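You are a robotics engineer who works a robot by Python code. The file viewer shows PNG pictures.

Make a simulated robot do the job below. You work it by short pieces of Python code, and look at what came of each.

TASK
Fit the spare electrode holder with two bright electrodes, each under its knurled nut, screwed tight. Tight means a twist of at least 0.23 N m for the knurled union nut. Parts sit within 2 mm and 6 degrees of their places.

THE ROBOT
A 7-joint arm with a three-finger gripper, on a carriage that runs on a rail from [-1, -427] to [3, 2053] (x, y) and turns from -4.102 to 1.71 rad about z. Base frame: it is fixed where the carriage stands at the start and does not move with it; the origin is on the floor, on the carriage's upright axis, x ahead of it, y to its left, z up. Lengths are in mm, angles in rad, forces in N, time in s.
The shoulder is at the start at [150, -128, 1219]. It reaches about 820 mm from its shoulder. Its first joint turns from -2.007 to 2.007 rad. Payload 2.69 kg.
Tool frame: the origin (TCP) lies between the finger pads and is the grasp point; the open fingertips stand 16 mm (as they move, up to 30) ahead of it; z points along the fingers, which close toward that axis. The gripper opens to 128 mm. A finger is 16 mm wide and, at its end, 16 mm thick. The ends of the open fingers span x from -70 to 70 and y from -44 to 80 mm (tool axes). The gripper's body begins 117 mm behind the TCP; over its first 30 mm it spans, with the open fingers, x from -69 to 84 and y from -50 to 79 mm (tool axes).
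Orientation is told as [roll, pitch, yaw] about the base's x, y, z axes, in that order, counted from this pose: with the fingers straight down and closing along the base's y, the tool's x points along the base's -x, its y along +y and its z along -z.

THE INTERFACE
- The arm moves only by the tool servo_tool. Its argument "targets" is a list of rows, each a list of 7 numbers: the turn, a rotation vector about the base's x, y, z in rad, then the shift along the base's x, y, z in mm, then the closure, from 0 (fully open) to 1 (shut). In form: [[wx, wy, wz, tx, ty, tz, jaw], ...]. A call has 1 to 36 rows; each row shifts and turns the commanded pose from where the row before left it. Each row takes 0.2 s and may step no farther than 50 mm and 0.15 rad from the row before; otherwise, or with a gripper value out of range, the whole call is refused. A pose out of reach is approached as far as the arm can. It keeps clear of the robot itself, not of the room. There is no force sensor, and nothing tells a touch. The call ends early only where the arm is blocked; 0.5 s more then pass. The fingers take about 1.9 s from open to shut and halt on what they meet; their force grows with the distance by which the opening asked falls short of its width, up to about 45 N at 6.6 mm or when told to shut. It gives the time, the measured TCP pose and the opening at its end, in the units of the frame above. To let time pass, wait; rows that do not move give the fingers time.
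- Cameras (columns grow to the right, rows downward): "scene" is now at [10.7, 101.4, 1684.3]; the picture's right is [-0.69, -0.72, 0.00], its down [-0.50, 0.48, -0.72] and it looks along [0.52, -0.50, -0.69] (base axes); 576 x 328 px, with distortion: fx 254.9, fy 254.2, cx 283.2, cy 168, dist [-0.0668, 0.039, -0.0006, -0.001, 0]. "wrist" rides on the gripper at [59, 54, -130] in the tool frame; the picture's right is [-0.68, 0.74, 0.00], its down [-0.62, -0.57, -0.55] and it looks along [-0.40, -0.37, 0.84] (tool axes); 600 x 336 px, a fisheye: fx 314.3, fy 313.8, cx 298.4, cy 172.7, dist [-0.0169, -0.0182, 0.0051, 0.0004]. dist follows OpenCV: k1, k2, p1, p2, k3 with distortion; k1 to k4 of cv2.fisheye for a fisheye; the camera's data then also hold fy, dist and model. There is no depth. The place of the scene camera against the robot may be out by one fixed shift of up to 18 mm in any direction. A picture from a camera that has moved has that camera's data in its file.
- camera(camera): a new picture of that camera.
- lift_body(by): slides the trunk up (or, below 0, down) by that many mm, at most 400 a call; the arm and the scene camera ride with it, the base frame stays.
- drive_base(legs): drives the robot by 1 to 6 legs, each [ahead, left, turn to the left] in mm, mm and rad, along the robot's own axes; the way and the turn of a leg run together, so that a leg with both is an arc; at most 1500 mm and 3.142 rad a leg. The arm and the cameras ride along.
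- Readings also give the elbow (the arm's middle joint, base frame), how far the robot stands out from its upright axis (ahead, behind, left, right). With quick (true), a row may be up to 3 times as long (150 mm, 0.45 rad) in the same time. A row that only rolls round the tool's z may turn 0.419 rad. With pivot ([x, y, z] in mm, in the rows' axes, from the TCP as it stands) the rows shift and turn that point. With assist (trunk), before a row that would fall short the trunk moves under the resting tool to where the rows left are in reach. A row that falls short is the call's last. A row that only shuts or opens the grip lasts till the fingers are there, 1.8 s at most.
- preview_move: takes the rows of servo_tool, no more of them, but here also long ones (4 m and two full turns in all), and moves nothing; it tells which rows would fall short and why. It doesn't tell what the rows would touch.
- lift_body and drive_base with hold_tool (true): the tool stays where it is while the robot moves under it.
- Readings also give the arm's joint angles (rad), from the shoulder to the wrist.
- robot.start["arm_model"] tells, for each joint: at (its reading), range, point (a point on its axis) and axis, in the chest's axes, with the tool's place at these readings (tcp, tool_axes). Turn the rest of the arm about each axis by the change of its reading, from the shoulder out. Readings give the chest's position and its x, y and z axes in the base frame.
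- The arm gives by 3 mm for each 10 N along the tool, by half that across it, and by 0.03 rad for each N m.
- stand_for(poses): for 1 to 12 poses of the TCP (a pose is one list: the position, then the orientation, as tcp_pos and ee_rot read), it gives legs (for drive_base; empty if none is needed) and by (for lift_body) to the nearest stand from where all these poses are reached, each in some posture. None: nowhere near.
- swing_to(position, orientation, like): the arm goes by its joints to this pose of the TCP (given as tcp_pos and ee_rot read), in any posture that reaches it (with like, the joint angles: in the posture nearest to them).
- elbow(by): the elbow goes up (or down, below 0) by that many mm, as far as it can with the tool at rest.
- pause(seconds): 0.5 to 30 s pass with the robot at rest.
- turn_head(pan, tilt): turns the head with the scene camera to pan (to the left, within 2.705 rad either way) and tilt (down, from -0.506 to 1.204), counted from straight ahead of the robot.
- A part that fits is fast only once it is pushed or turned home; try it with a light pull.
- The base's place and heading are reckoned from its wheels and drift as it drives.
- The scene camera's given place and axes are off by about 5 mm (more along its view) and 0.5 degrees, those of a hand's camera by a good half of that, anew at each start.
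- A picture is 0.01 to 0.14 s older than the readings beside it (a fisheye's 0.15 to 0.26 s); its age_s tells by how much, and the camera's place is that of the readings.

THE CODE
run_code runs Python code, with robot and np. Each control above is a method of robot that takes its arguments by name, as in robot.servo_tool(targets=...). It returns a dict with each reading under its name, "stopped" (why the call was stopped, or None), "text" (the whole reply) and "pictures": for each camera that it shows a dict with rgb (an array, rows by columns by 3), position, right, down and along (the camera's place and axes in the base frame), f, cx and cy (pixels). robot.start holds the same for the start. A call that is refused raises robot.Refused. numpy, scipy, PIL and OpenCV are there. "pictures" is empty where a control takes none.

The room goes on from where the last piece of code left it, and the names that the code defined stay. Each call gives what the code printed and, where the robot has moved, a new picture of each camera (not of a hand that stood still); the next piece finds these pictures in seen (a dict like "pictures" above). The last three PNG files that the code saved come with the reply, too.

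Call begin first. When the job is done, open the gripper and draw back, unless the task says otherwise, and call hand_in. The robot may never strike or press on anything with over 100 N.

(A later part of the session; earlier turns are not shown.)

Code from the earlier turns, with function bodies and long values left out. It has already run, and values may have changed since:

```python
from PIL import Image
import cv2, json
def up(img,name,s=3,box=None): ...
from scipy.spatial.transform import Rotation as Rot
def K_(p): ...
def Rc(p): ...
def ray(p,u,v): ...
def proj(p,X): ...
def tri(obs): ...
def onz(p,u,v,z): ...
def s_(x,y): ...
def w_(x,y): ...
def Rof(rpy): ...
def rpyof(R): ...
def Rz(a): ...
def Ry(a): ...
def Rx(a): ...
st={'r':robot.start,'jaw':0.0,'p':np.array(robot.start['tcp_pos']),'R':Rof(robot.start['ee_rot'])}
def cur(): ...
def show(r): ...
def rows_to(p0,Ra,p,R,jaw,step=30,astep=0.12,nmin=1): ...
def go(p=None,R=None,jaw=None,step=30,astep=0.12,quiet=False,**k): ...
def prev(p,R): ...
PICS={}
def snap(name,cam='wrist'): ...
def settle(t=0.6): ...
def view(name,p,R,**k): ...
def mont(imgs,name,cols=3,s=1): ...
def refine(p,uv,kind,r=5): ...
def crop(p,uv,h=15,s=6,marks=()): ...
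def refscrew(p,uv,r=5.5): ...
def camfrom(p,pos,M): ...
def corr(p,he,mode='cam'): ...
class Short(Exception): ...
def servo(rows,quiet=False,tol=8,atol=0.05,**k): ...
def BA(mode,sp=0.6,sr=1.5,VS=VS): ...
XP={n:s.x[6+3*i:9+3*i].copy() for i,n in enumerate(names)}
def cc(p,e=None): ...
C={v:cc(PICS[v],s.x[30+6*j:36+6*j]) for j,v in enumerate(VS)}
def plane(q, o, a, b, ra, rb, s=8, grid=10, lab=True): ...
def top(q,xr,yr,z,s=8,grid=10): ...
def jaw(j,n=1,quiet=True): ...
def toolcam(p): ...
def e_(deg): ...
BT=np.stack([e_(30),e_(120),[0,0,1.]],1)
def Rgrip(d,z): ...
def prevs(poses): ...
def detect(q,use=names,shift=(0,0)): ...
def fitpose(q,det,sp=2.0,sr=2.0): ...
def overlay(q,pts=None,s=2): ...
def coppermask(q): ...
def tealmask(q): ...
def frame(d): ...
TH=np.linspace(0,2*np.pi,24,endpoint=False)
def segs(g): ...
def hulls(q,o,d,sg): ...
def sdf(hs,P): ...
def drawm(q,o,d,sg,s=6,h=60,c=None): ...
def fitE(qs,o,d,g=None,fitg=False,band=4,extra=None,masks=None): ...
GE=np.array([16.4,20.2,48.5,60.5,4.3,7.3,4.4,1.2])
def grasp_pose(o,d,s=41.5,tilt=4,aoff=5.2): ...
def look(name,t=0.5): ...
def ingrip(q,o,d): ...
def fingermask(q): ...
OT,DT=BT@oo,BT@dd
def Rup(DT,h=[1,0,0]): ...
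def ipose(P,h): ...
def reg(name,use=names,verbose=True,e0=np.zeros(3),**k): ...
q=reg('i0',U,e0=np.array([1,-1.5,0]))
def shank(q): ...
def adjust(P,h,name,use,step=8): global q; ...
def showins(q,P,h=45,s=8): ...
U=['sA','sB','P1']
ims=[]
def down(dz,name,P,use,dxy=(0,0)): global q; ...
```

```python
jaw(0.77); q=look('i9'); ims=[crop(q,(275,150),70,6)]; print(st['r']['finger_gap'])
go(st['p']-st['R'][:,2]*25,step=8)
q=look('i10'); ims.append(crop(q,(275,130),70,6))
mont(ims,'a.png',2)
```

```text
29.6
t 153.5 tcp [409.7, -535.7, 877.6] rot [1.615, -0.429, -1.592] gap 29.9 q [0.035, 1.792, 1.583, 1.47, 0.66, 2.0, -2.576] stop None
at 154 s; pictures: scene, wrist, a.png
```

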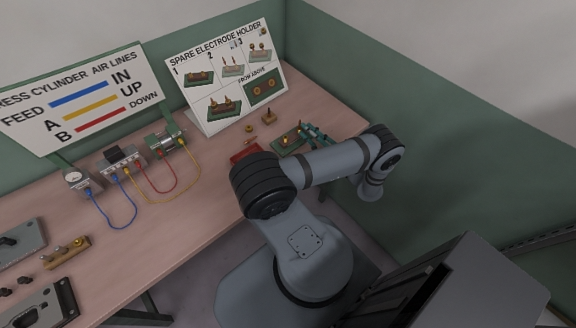

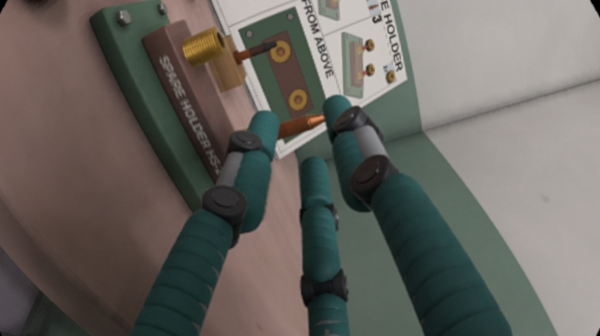

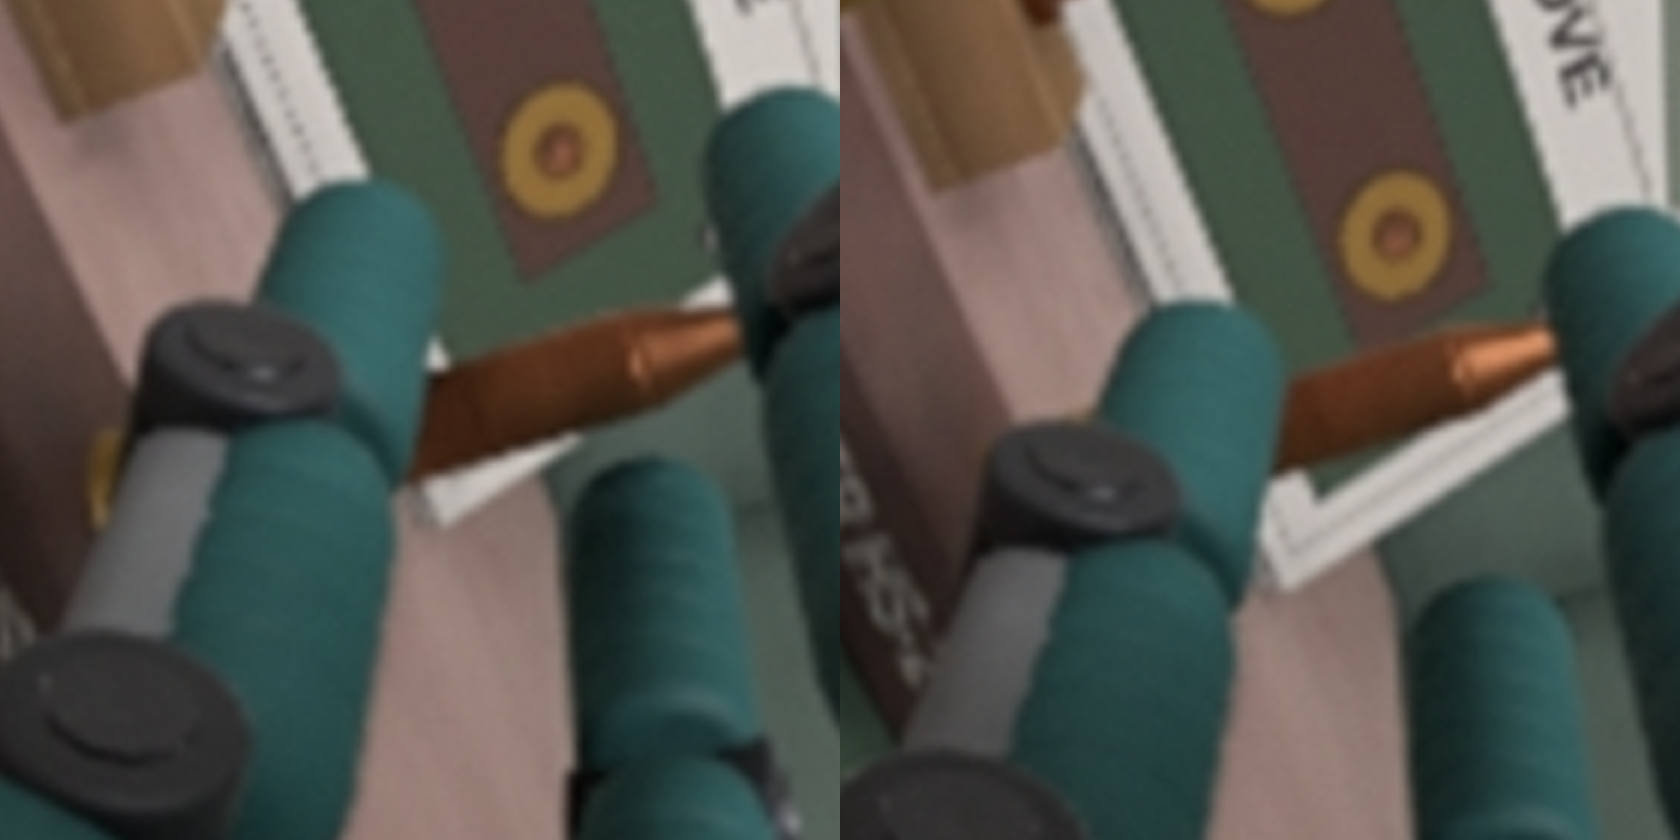

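```python
go(st['p']+[-5,0,50],step=15)
e0=q.get('e',np.zeros(6))[:3]; look('i11'); q=reg('i11',['sA','sB','P1'],e0=np.array([1.4,.7,0]))
Image.fromarray(np.hstack([plane(q,XP['P2'],[0.5,0.87,0],[0,0,1],(-25,25),(-30,55),10),drawm(q,XP['P2']-[0,0,16.4],[0,0,1],segs(GE),5,85)])).save('a.png')
go([420,-500,990],step=25)
go([430,-473,990],Rof([0,0,-1.047]),astep=0.1)
view('k0',[555,-385,890],Rof([0,0,-0.83]),jaw=0.3)
view('k1',[560,-385,890],Rof([0,0,0.74]))
go([560,-385,900],Rof([0,0,-1.0]),quiet=True)
view('k2',[570,-390,890],Rof([0,0,-2.618]))
for v in ['k0','k1','k2']: C[v]=cc(PICS[v])
qs=[C[v] for v in ['k0','k1','k2']]
mont([q['rgb'] for q in qs],'b.png',3)
o2,d2,_=fitE(qs,[563.5,-356,810.5],[0,-1,-0.107]); print(o2,d2)
mont([drawm(q,o2,d2,segs(GE),5,55) for q in qs],'c.png',3)
```

```text
t 155.2 tcp [407.9, -537.0, 926.5] rot [1.614, -0.428, -1.592] gap 29.9 q [-0.024, 1.852, 1.415, 1.604, 0.656, 2.009, -2.548] stop None
i11 offset true-read [ 0.81  1.11  0.46  0.37 -0.43 -0.48] {'sA': 0.1, 'sB': 0.3, 'P1': 0.2}
t 156.9 tcp [418.5, -496.0, 990.8] rot [1.611, -0.431, -1.593] gap 29.9 q [-0.173, 1.974, 1.183, 1.883, 0.693, 1.988, -2.583] stop None
t 160.8 tcp [427.7, -468.1, 990.7] rot [0.002, -0.004, -1.045] gap 29.9 q [-0.173, 1.122, 0.443, 1.752, -0.297, 1.105, -0.202] stop None
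k0 [-2.3  4.4  1.2] [-0.13 -2.83  0.  ] [-0.314, 0.906, 0.763, 1.599, -0.237, 0.908, -0.002]
k1 [-1.2  3.7  0.3] [-1.07 -7.74 -2.01] [-0.108, 0.634, 0.716, 1.709, -0.215, 0.829, -1.484]
k2 [-1.3  2.9  2.3] [5.33 0.78 4.  ] [-0.473, 1.086, 0.89, 1.335, -0.286, 1.073, 1.709]
[ 561.51 -357.92  810.67] [ 0.04 -0.99 -0.11]
at 174 s; pictures: scene, wrist, a.png, b.png, c.png
```

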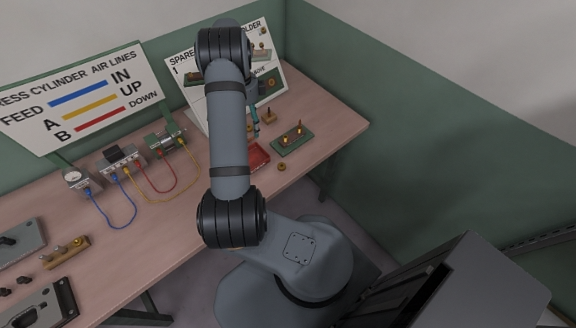

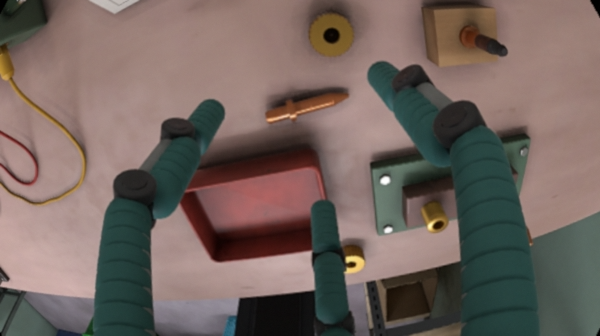

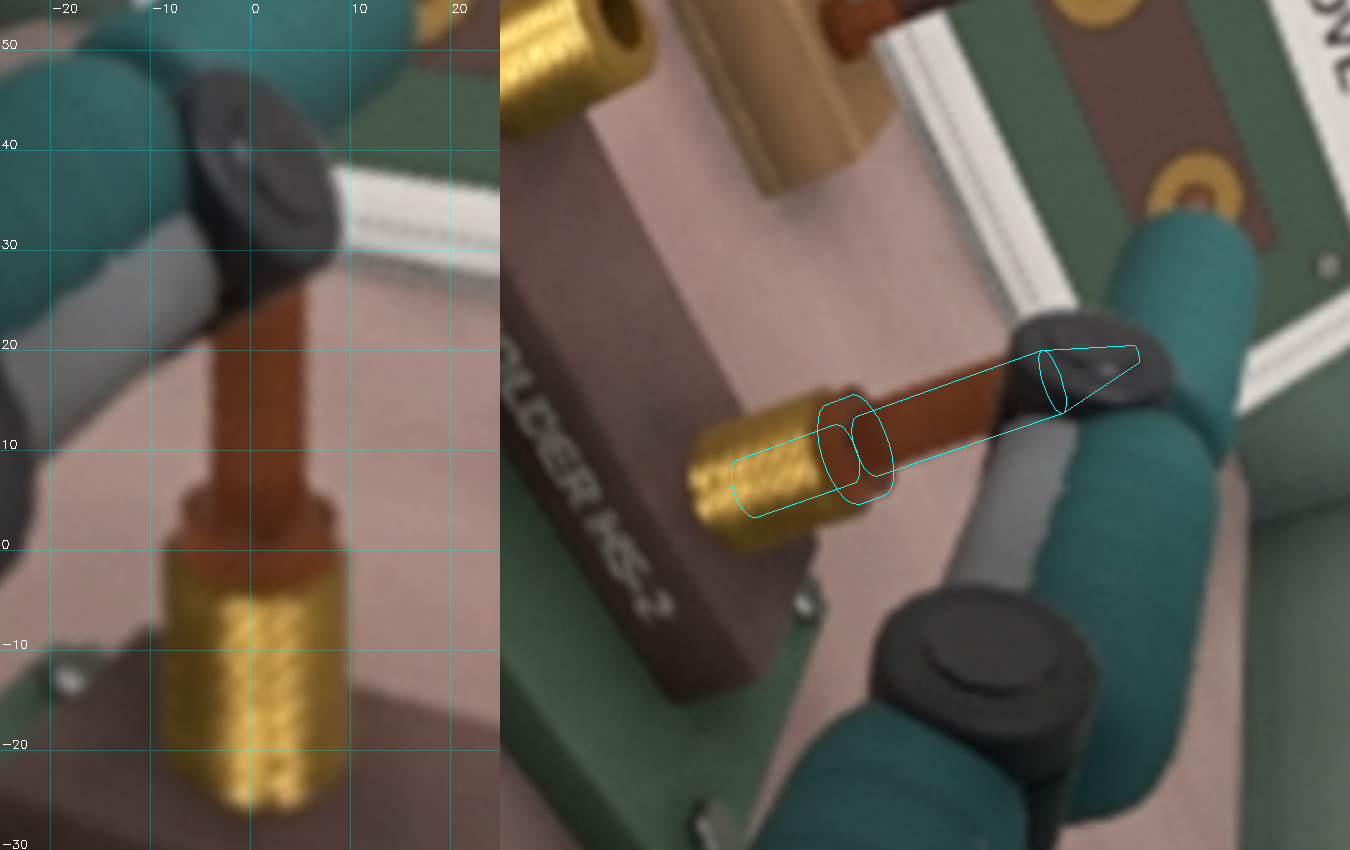

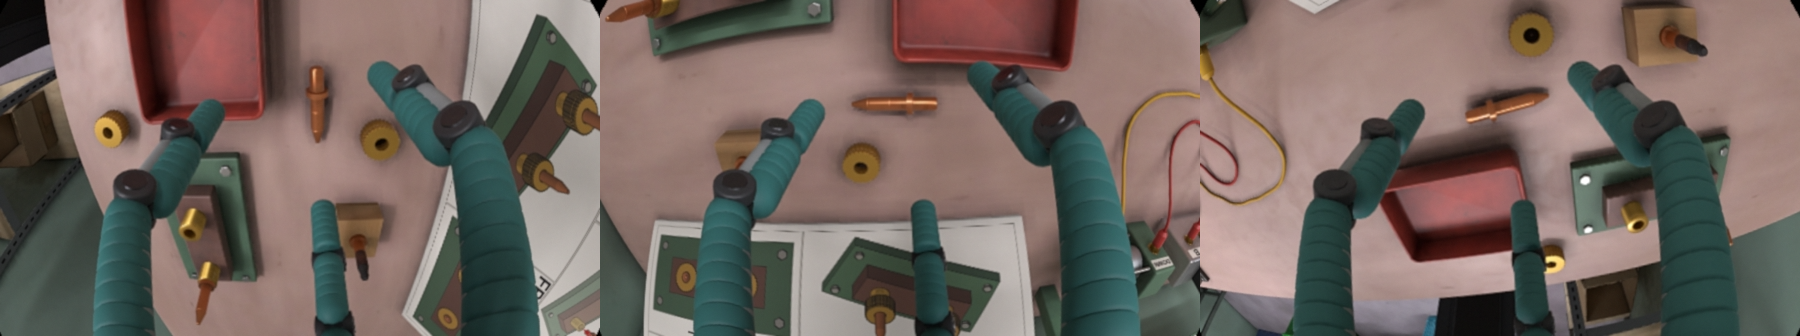

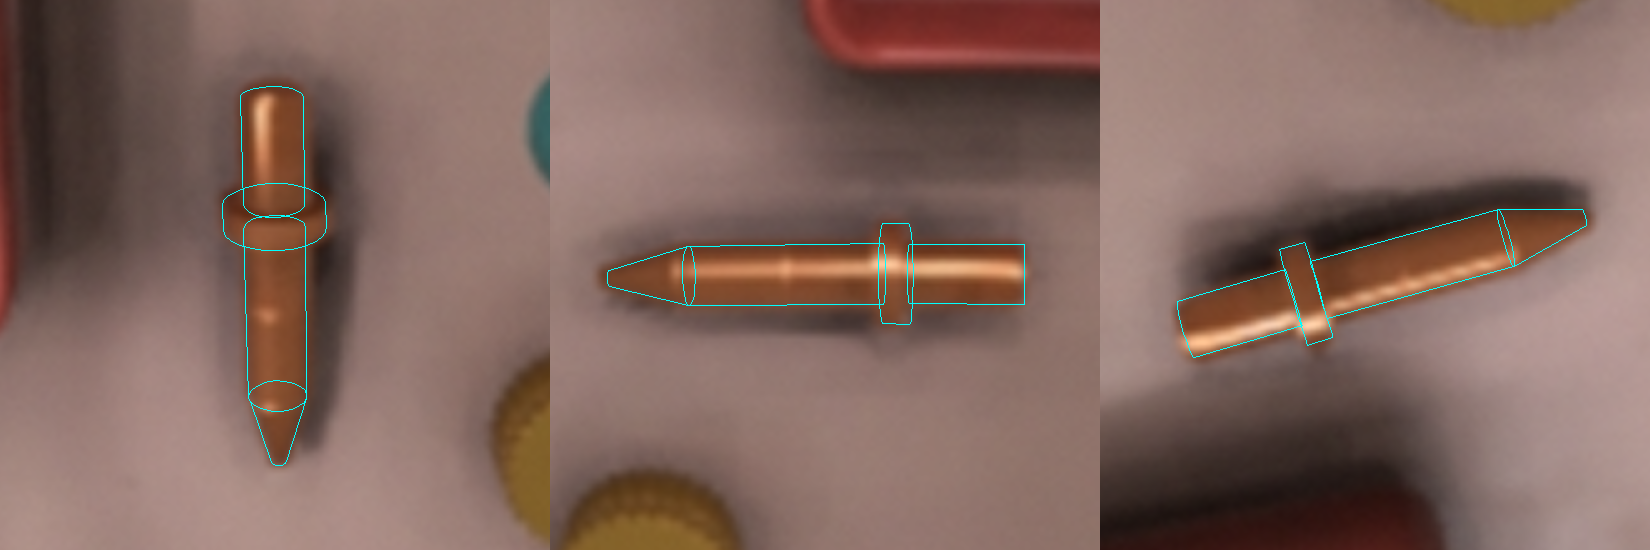

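```python
pg,Rg=grasp_pose(o2,d2); print(pg,rpyof(Rg))
off=np.array([-1.4,3.4,1.5])
go(pg-off+[0,0,55],Rg,jaw=0.72); jaw(0.72)
go(pg-off+[0,0,22],Rg,step=12)
q=look('g0'); print('pose err',q['tcp']-(pg+[0,0,22]),Rot.from_matrix(q['R']@Rg.T).as_rotvec()*1000)
o,d,_=fitE([q],o2,d2,extra=lambda o,d:np.array([(o[2]-o2[2])*5,(d[2]-d2[2])*300])); print(o,d,o-o2)
oo,dd=ingrip(q,o,d); print(oo+dd*41.5,dd)
Image.fromarray(drawm(q,o,d,segs(GE),6,70)).save('a.png')
```

```text
[ 568.53 -400.54  829.44] [-0.06  0.03 -2.58]
t 175.6 tcp [570.8, -401.1, 883.9] rot [-0.061, 0.035, -2.575] gap 35.2 q [-0.374, 1.025, 0.932, 1.281, -0.246, 1.141, 1.576] stop None
t 176.9 tcp [570.3, -401.7, 850.7] rot [-0.062, 0.034, -2.575] gap 35.2 q [-0.384, 1.037, 1.007, 1.278, -0.218, 1.058, 1.595] stop None
pose err [1.72 0.1  0.15] [-1.01 -0.03  0.7 ]
[ 560.44 -358.15  810.65] [ 0.06 -0.99 -0.11] [-1.06 -0.22 -0.02]
[-7.09  1.69 45.51] [0.02 1.   0.04]
at 177 s; pictures: scene, wrist, a.png
```

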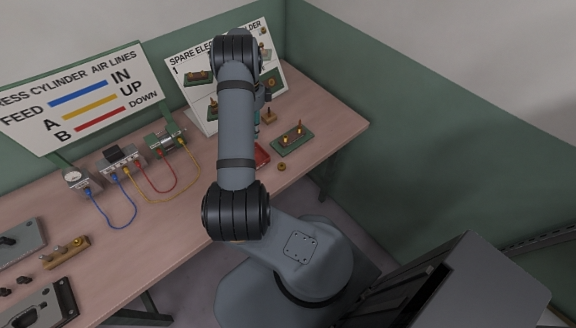

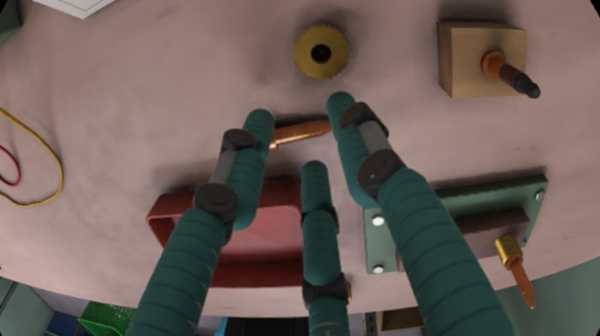

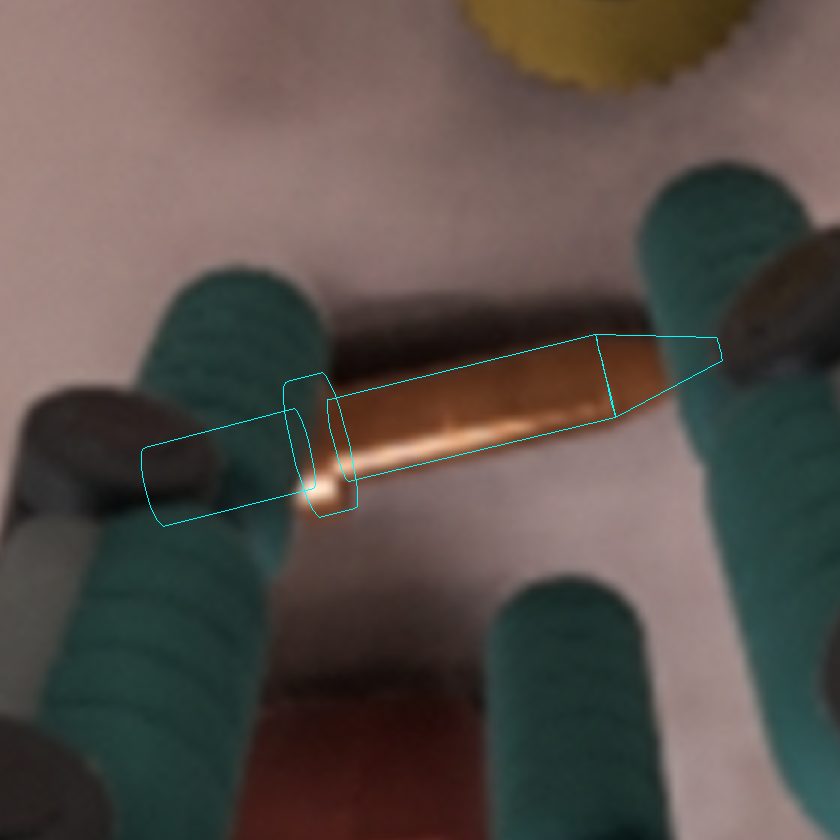

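```python
off=off+[1.7,0,0]
go(pg-off+[0,0,1.0],Rg,step=6)
q=look('g1'); print('pose err',q['tcp']-pg)
ims=[crop(q,(305,150),75,4)]
for j,dz in [(0.80,0.3),(0.85,0),(0.89,0)]:
    go(pg-off+[0,0,dz],Rg,jaw=j,quiet=True); jaw(j); q=look('g2'); print(j,st['r']['finger_gap'],q['tcp']-pg); ims.append(crop(q,(305,150),75,4))
qa=C['g2']
go(st['p']+[0,0,12],step=4)
qb=look('g3'); print(st['r']['finger_gap']); ims.append(crop(qb,(305,150),75,4))
mont(ims,'a.png',3)
```

```text
t 178.6 tcp [568.3, -400.7, 832.3] rot [-0.057, 0.035, -2.577] gap 35.2 q [-0.396, 1.052, 1.047, 1.281, -0.199, 0.998, 1.607] stop None
pose err [-0.37  0.07  2.91]
0.8 25.2 [ 0.97 -0.99  2.08]
0.85 19.6 [ 0.16 -0.97  1.37]
0.89 16.2 [-0.33 -1.01  0.38]
t 184.5 tcp [567.1, -401.1, 842.0] rot [-0.06, 0.03, -2.576] gap 16.2 q [-0.387, 1.042, 1.023, 1.285, -0.213, 1.031, 1.604] stop None
16.2
at 185 s; pictures: scene, wrist, a.png
```

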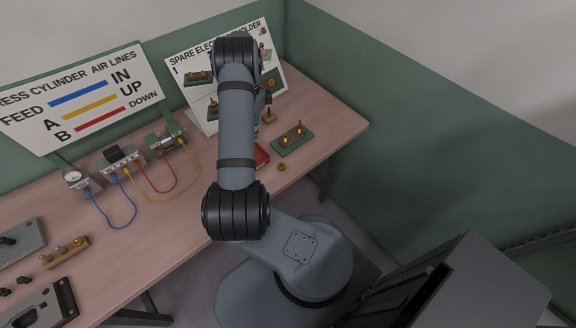

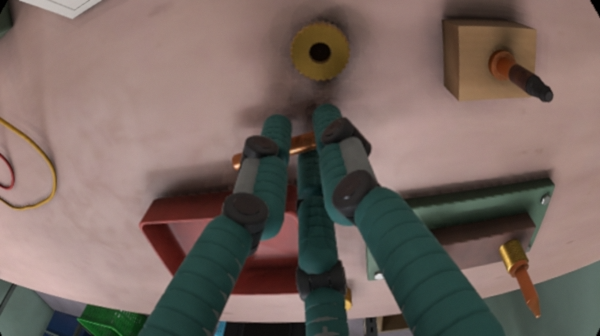

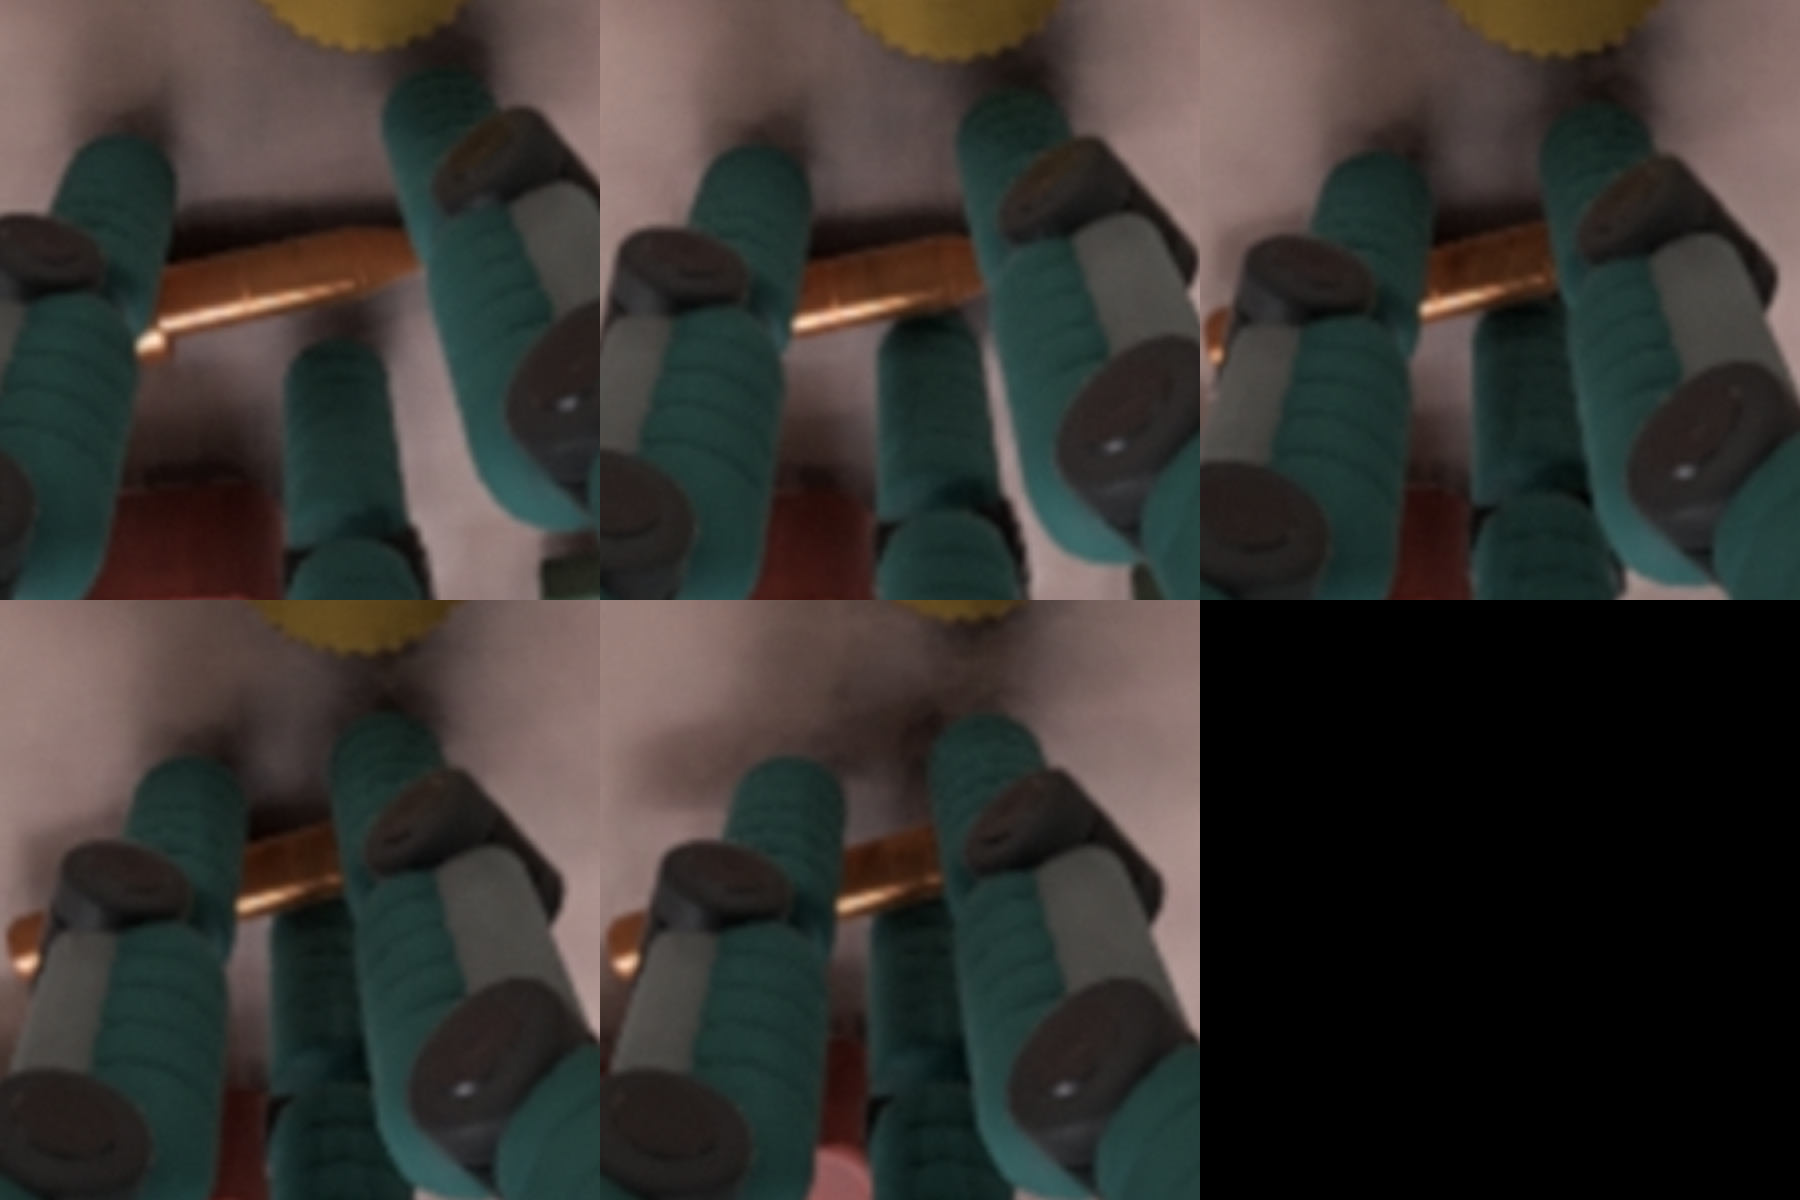

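```python
OT1,DT1=OT.copy(),DT.copy()
go(st['p']+[0,0,110],step=25)
qb=look('g5')
qq=dict(qa); qq['rgb']=qb['rgb']; qq['position']=qa['position']+[0,0,0.5]; qq['tcp']=qa['tcp']+[0,0,0.5]
o_=qq['tcp']+qq['R']@OT1; d_=qq['R']@DT1
o,d,_=fitE([qq],o_,d_,extra=lambda o,d:np.array([(o[2]-o2[2])*5,(d[2]-d2[2])*300]),masks=[fingermask(qq)]); print(o,d)
oo,dd=ingrip(qq,o,d); print(oo,dd*100,oo+dd*41.5)
q2=dict(qq); q2['rgb']=(qq['rgb']*(~fingermask(qq))[...,None]).astype(np.uint8)
mont([drawm(qq,o,d,segs(GE),8,55),drawm(q2,o,d,segs(GE),8,55)],'a.png',2)
mont([crop(qb,(275,150),55,8),crop(C['g4'],(275,150),55,8)],'b.png',2)
```

```text
t 186.4 tcp [567.7, -400.1, 948.6] rot [-0.064, 0.028, -2.576] gap 15.7 q [-0.316, 0.956, 0.787, 1.285, -0.316, 1.318, 1.539] stop None
[ 558.86 -357.66  810.67] [ 0.13 -0.99 -0.11]
[ -7.44 -42.84  22.57] [ 8.44 99.55  4.36] [-3.94 -1.52 24.38]
at 187 s; pictures: scene, wrist, a.png, b.png
```

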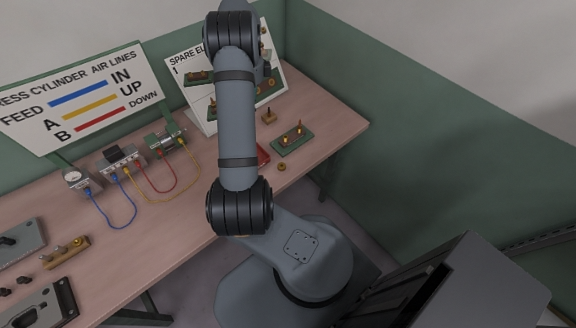

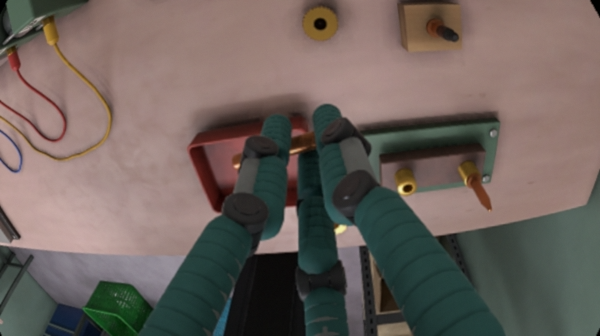

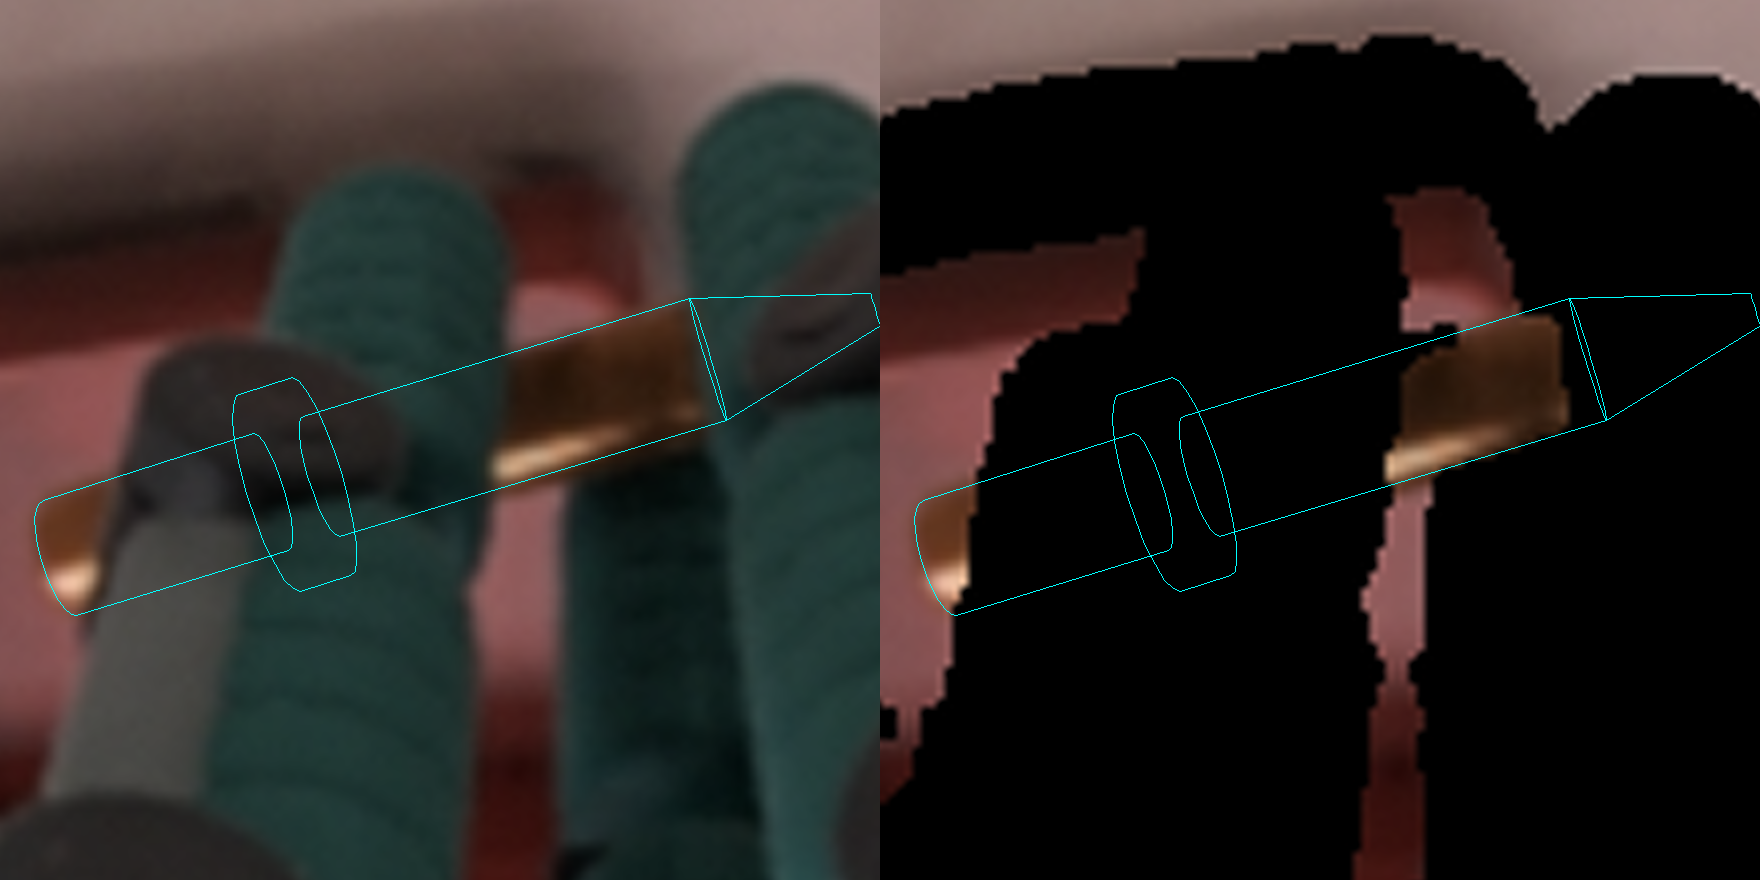

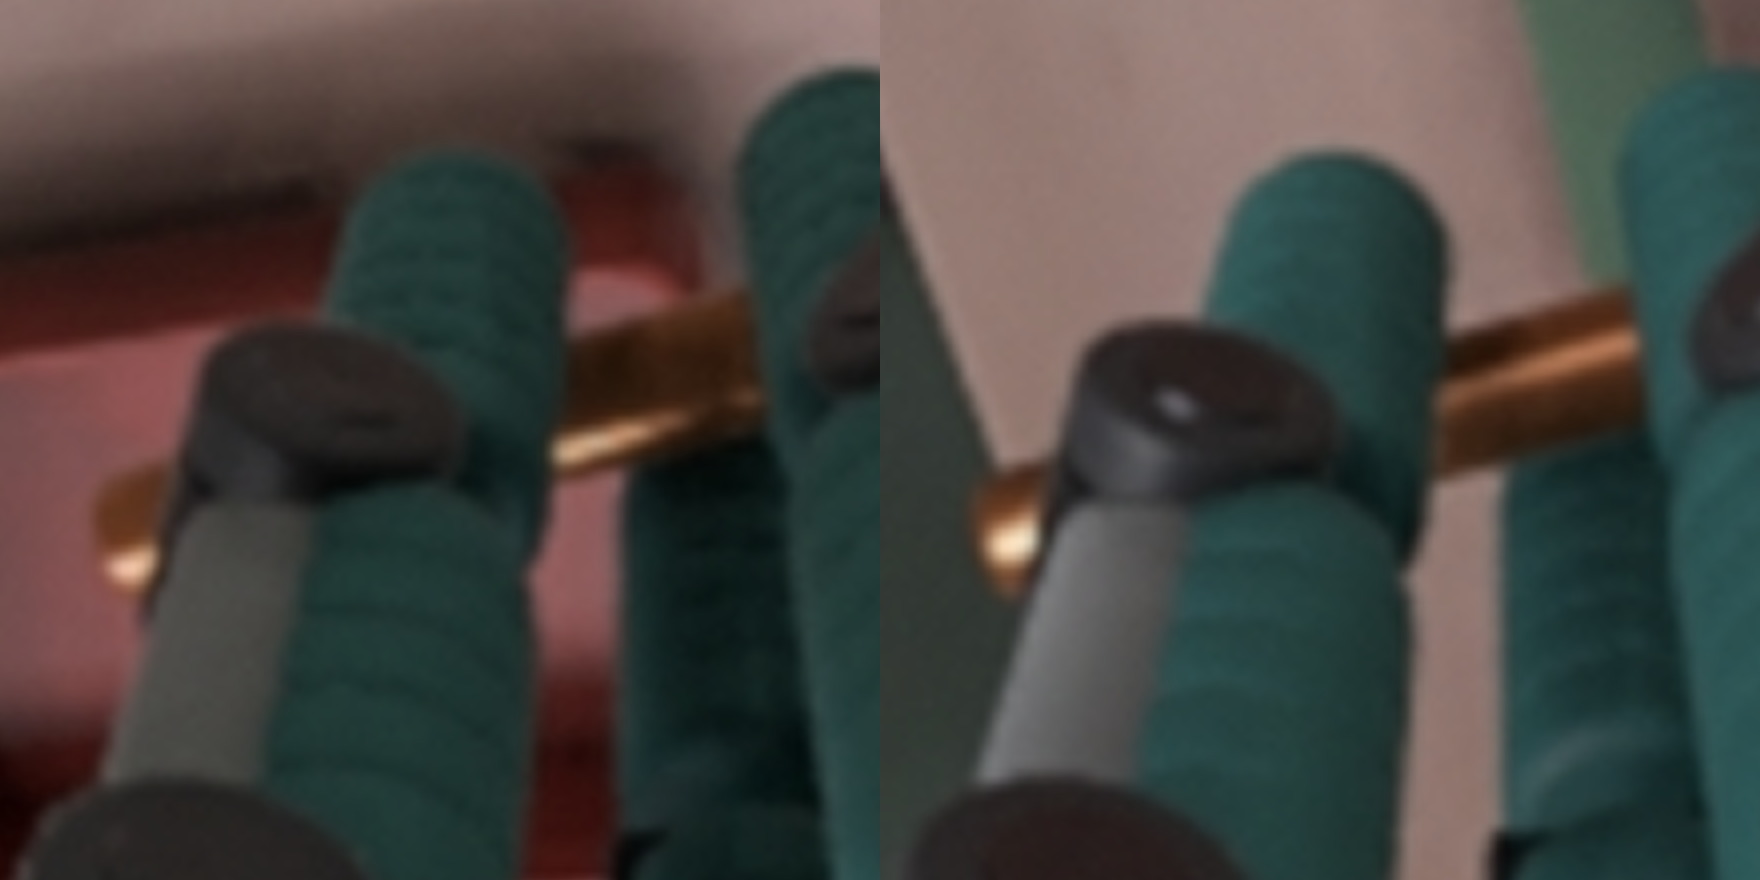

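```python
OT,DT=(BT@oo+OT1)/2,(BT@dd+DT1)/2; DT/=np.linalg.norm(DT); Ri=Rup(DT)
go([430,-470,990],Rof([0,0,-1.047]),astep=0.1,step=25)
prevs([([437,-473,990],Ri),(ipose(XP['P1'],-16),Ri)])
go([437,-473,990],Ri,astep=0.08)
off=np.array([-0.9,3.6,0.5])
go(ipose(XP['P1'],22)-off,Ri,step=15)
q=look('i0'); print(st['r']['finger_gap'])
U=['sA','sB','P1']
q=reg('i0',U,e0=np.array([1.2,0.8,0]),sr=1.0); print(shank(q)-XP['P1'],q['R']@DT*100)
Image.fromarray(overlay(q,s=3)).save('b.png')
mont([crop(q,uv,12,10,[uv,proj(q,XP[n])[0]]) for n,uv in q['det'].items()],'a.png',5)
```

```text
t 190.4 tcp [430.2, -466.5, 992.6] rot [0.001, 0.004, -1.05] gap 15.7 q [-0.183, 1.124, 0.443, 1.73, -0.309, 1.14, -0.204] stop None
6 every row is in reach
t 195.2 tcp [435.8, -468.5, 991.1] rot [1.61, -0.433, -1.59] gap 15.7 q [-0.293, 2.037, 1.166, 1.951, 0.757, 1.967, -2.625] stop None
t 196.9 tcp [438.1, -467.6, 914.7] rot [1.613, -0.434, -1.588] gap 15.7 q [-0.234, 1.981, 1.429, 1.773, 0.754, 1.95, -2.7] stop None
15.7
i0 offset true-read [ 1.08  0.7   0.08  0.11 -0.06  0.01] {'sA': 0.1, 'sB': 0.2, 'P1': 0.2}
[ 1.88  2.18 22.3 ] [  0.3    0.18 100.  ]
at 197 s; pictures: scene, wrist, b.png, a.png
```

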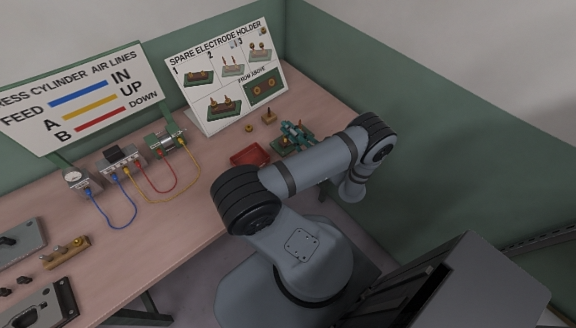

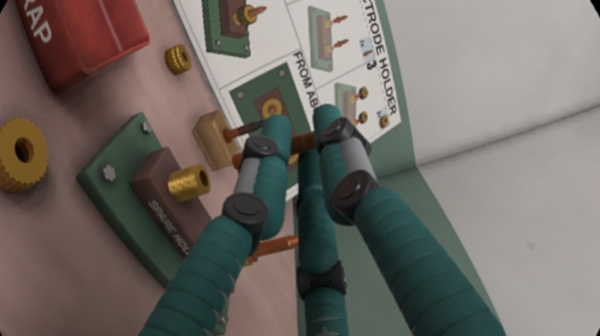

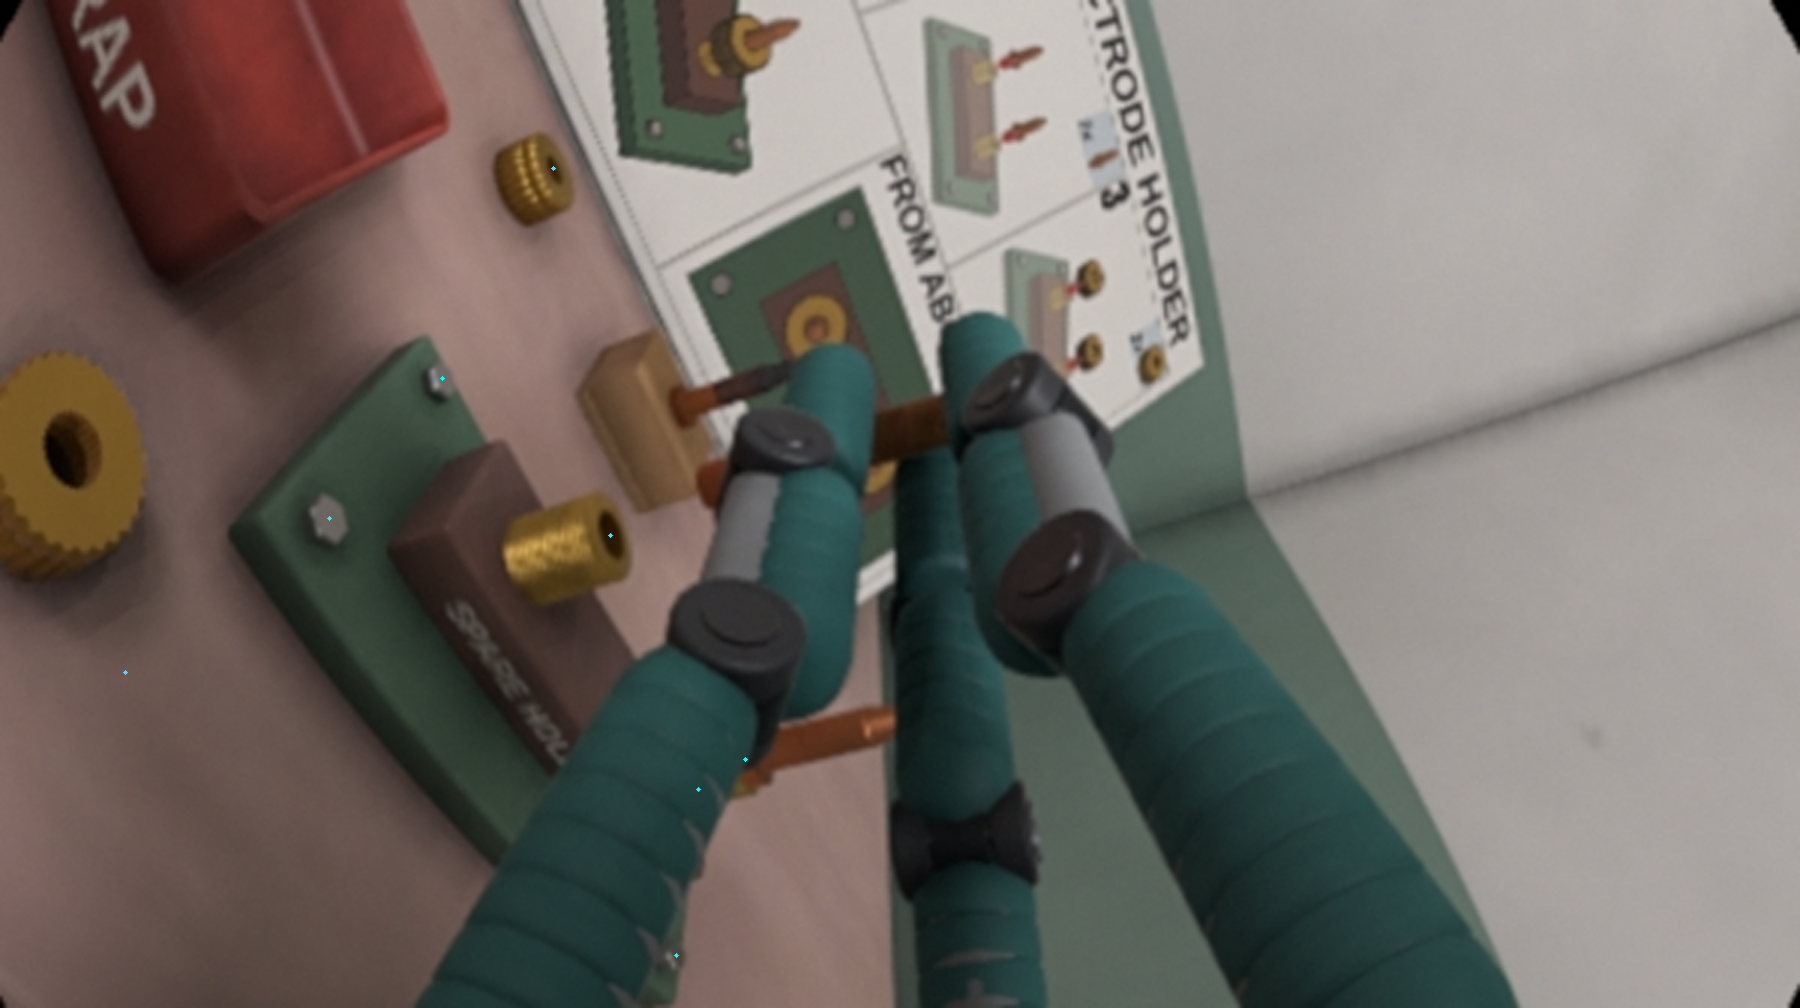

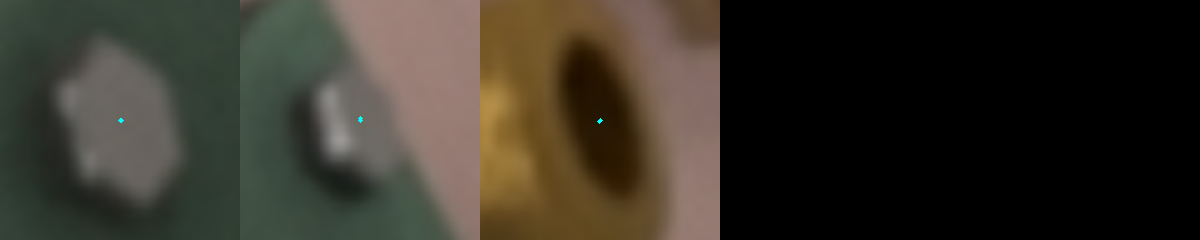

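```python
print(onz(q,72/3,450/3,815.9))
ims=[]
for v in ['e2','h0','f0','f1','f2','t1','g4','i11','k0','k2','i0']:
    qq=C[v] if v in C else cc(PICS[v]); im=top(qq,(340,420),(-460,-370),815.9,4,10); cv2.putText(im,v,(100,40),0,1,(255,255,0),2); ims.append(im)
mont(ims,'a.png',4)
```

```text
[ 391.71 -398.48  815.9 ]
at 197 s; pictures: a.png
```

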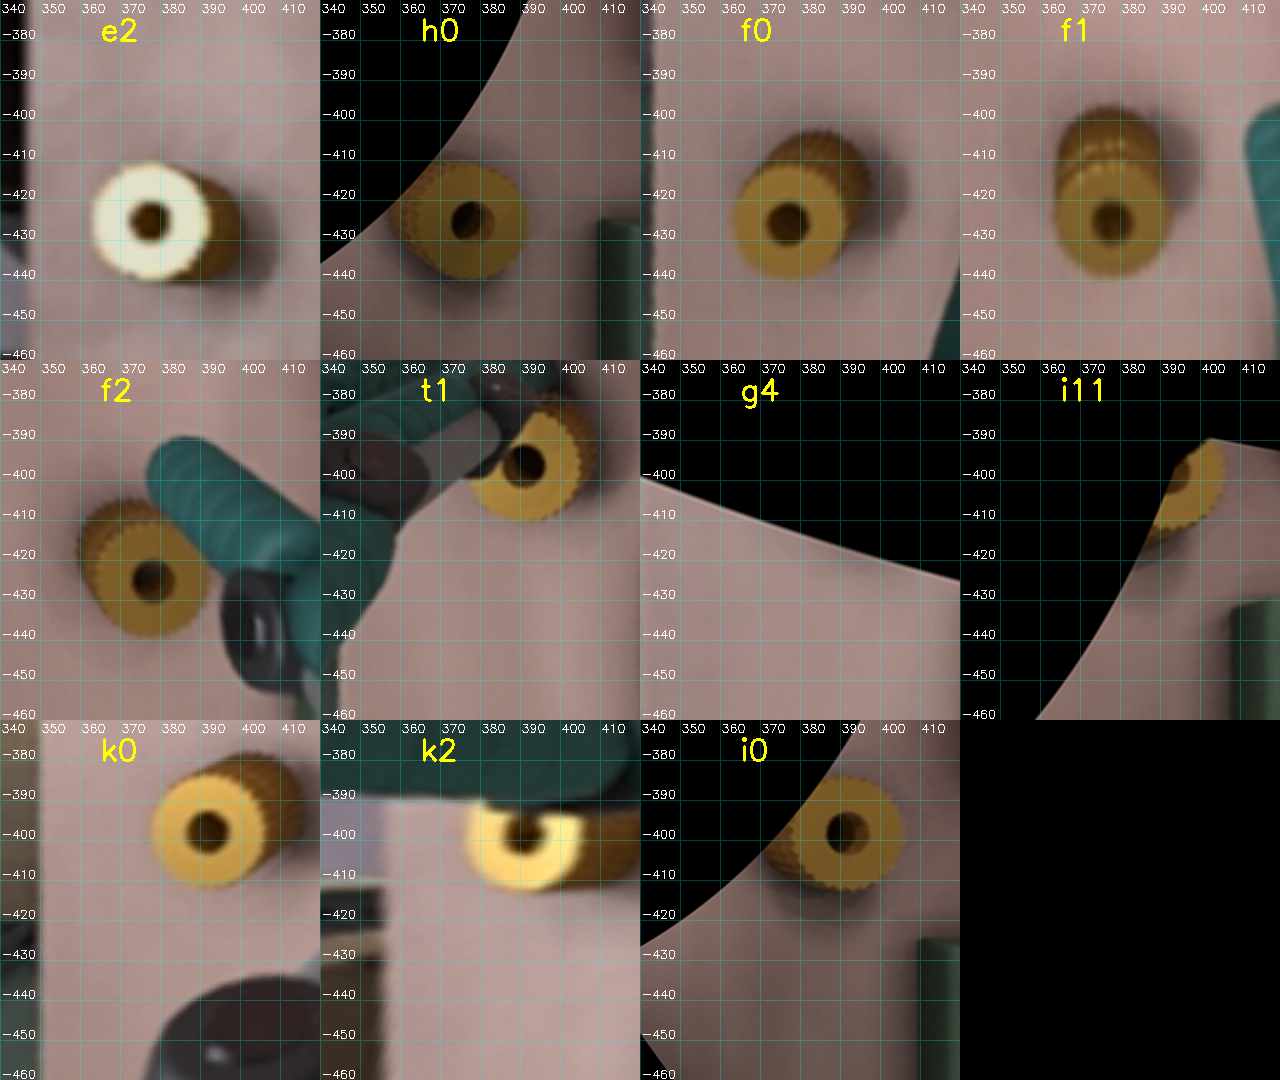

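```python
XP['N1']=np.array([391.7,-398.5,815.9])
def adjust(P,h,name,use,step=8,gain=1.0):
    global q
    dv=P+[0,0,h]-shank(q); dv[:2]*=gain
    go(st['p']+dv,step=step,quiet=True); e0=q['e'][:3]; look(name); q=reg(name,use,e0=e0,sr=1.0); print('shank rel',shank(q)-P,'dir',(q['R']@DT)*100,'gap',st['r']['finger_gap'])
adjust(XP['P1'],10,'i1',U)
adjust(XP['P1'],6,'i2',U,gain=0.7)
Image.fromarray(showins(q,XP['P1'])).save('a.png')
```

```text
i1 offset true-read [ 1.53  1.6  -0.02 -0.05 -0.08 -0.1 ] {'sA': 0.2, 'sB': 0.3, 'P1': 0.2}
shank rel [-0.51 -0.82 11.  ] dir [  0.26   0.12 100.  ] gap 15.7
i2 offset true-read [ 3.97  0.15 -1.7   0.36 -0.33 -0.18] {'sA': 0.1, 'sB': 1.0, 'P1': 1.3}
shank rel [ 1.88 -0.45  3.79] dir [  0.25   0.06 100.  ] gap 15.7
at 200 s; pictures: scene, wrist, a.png
```

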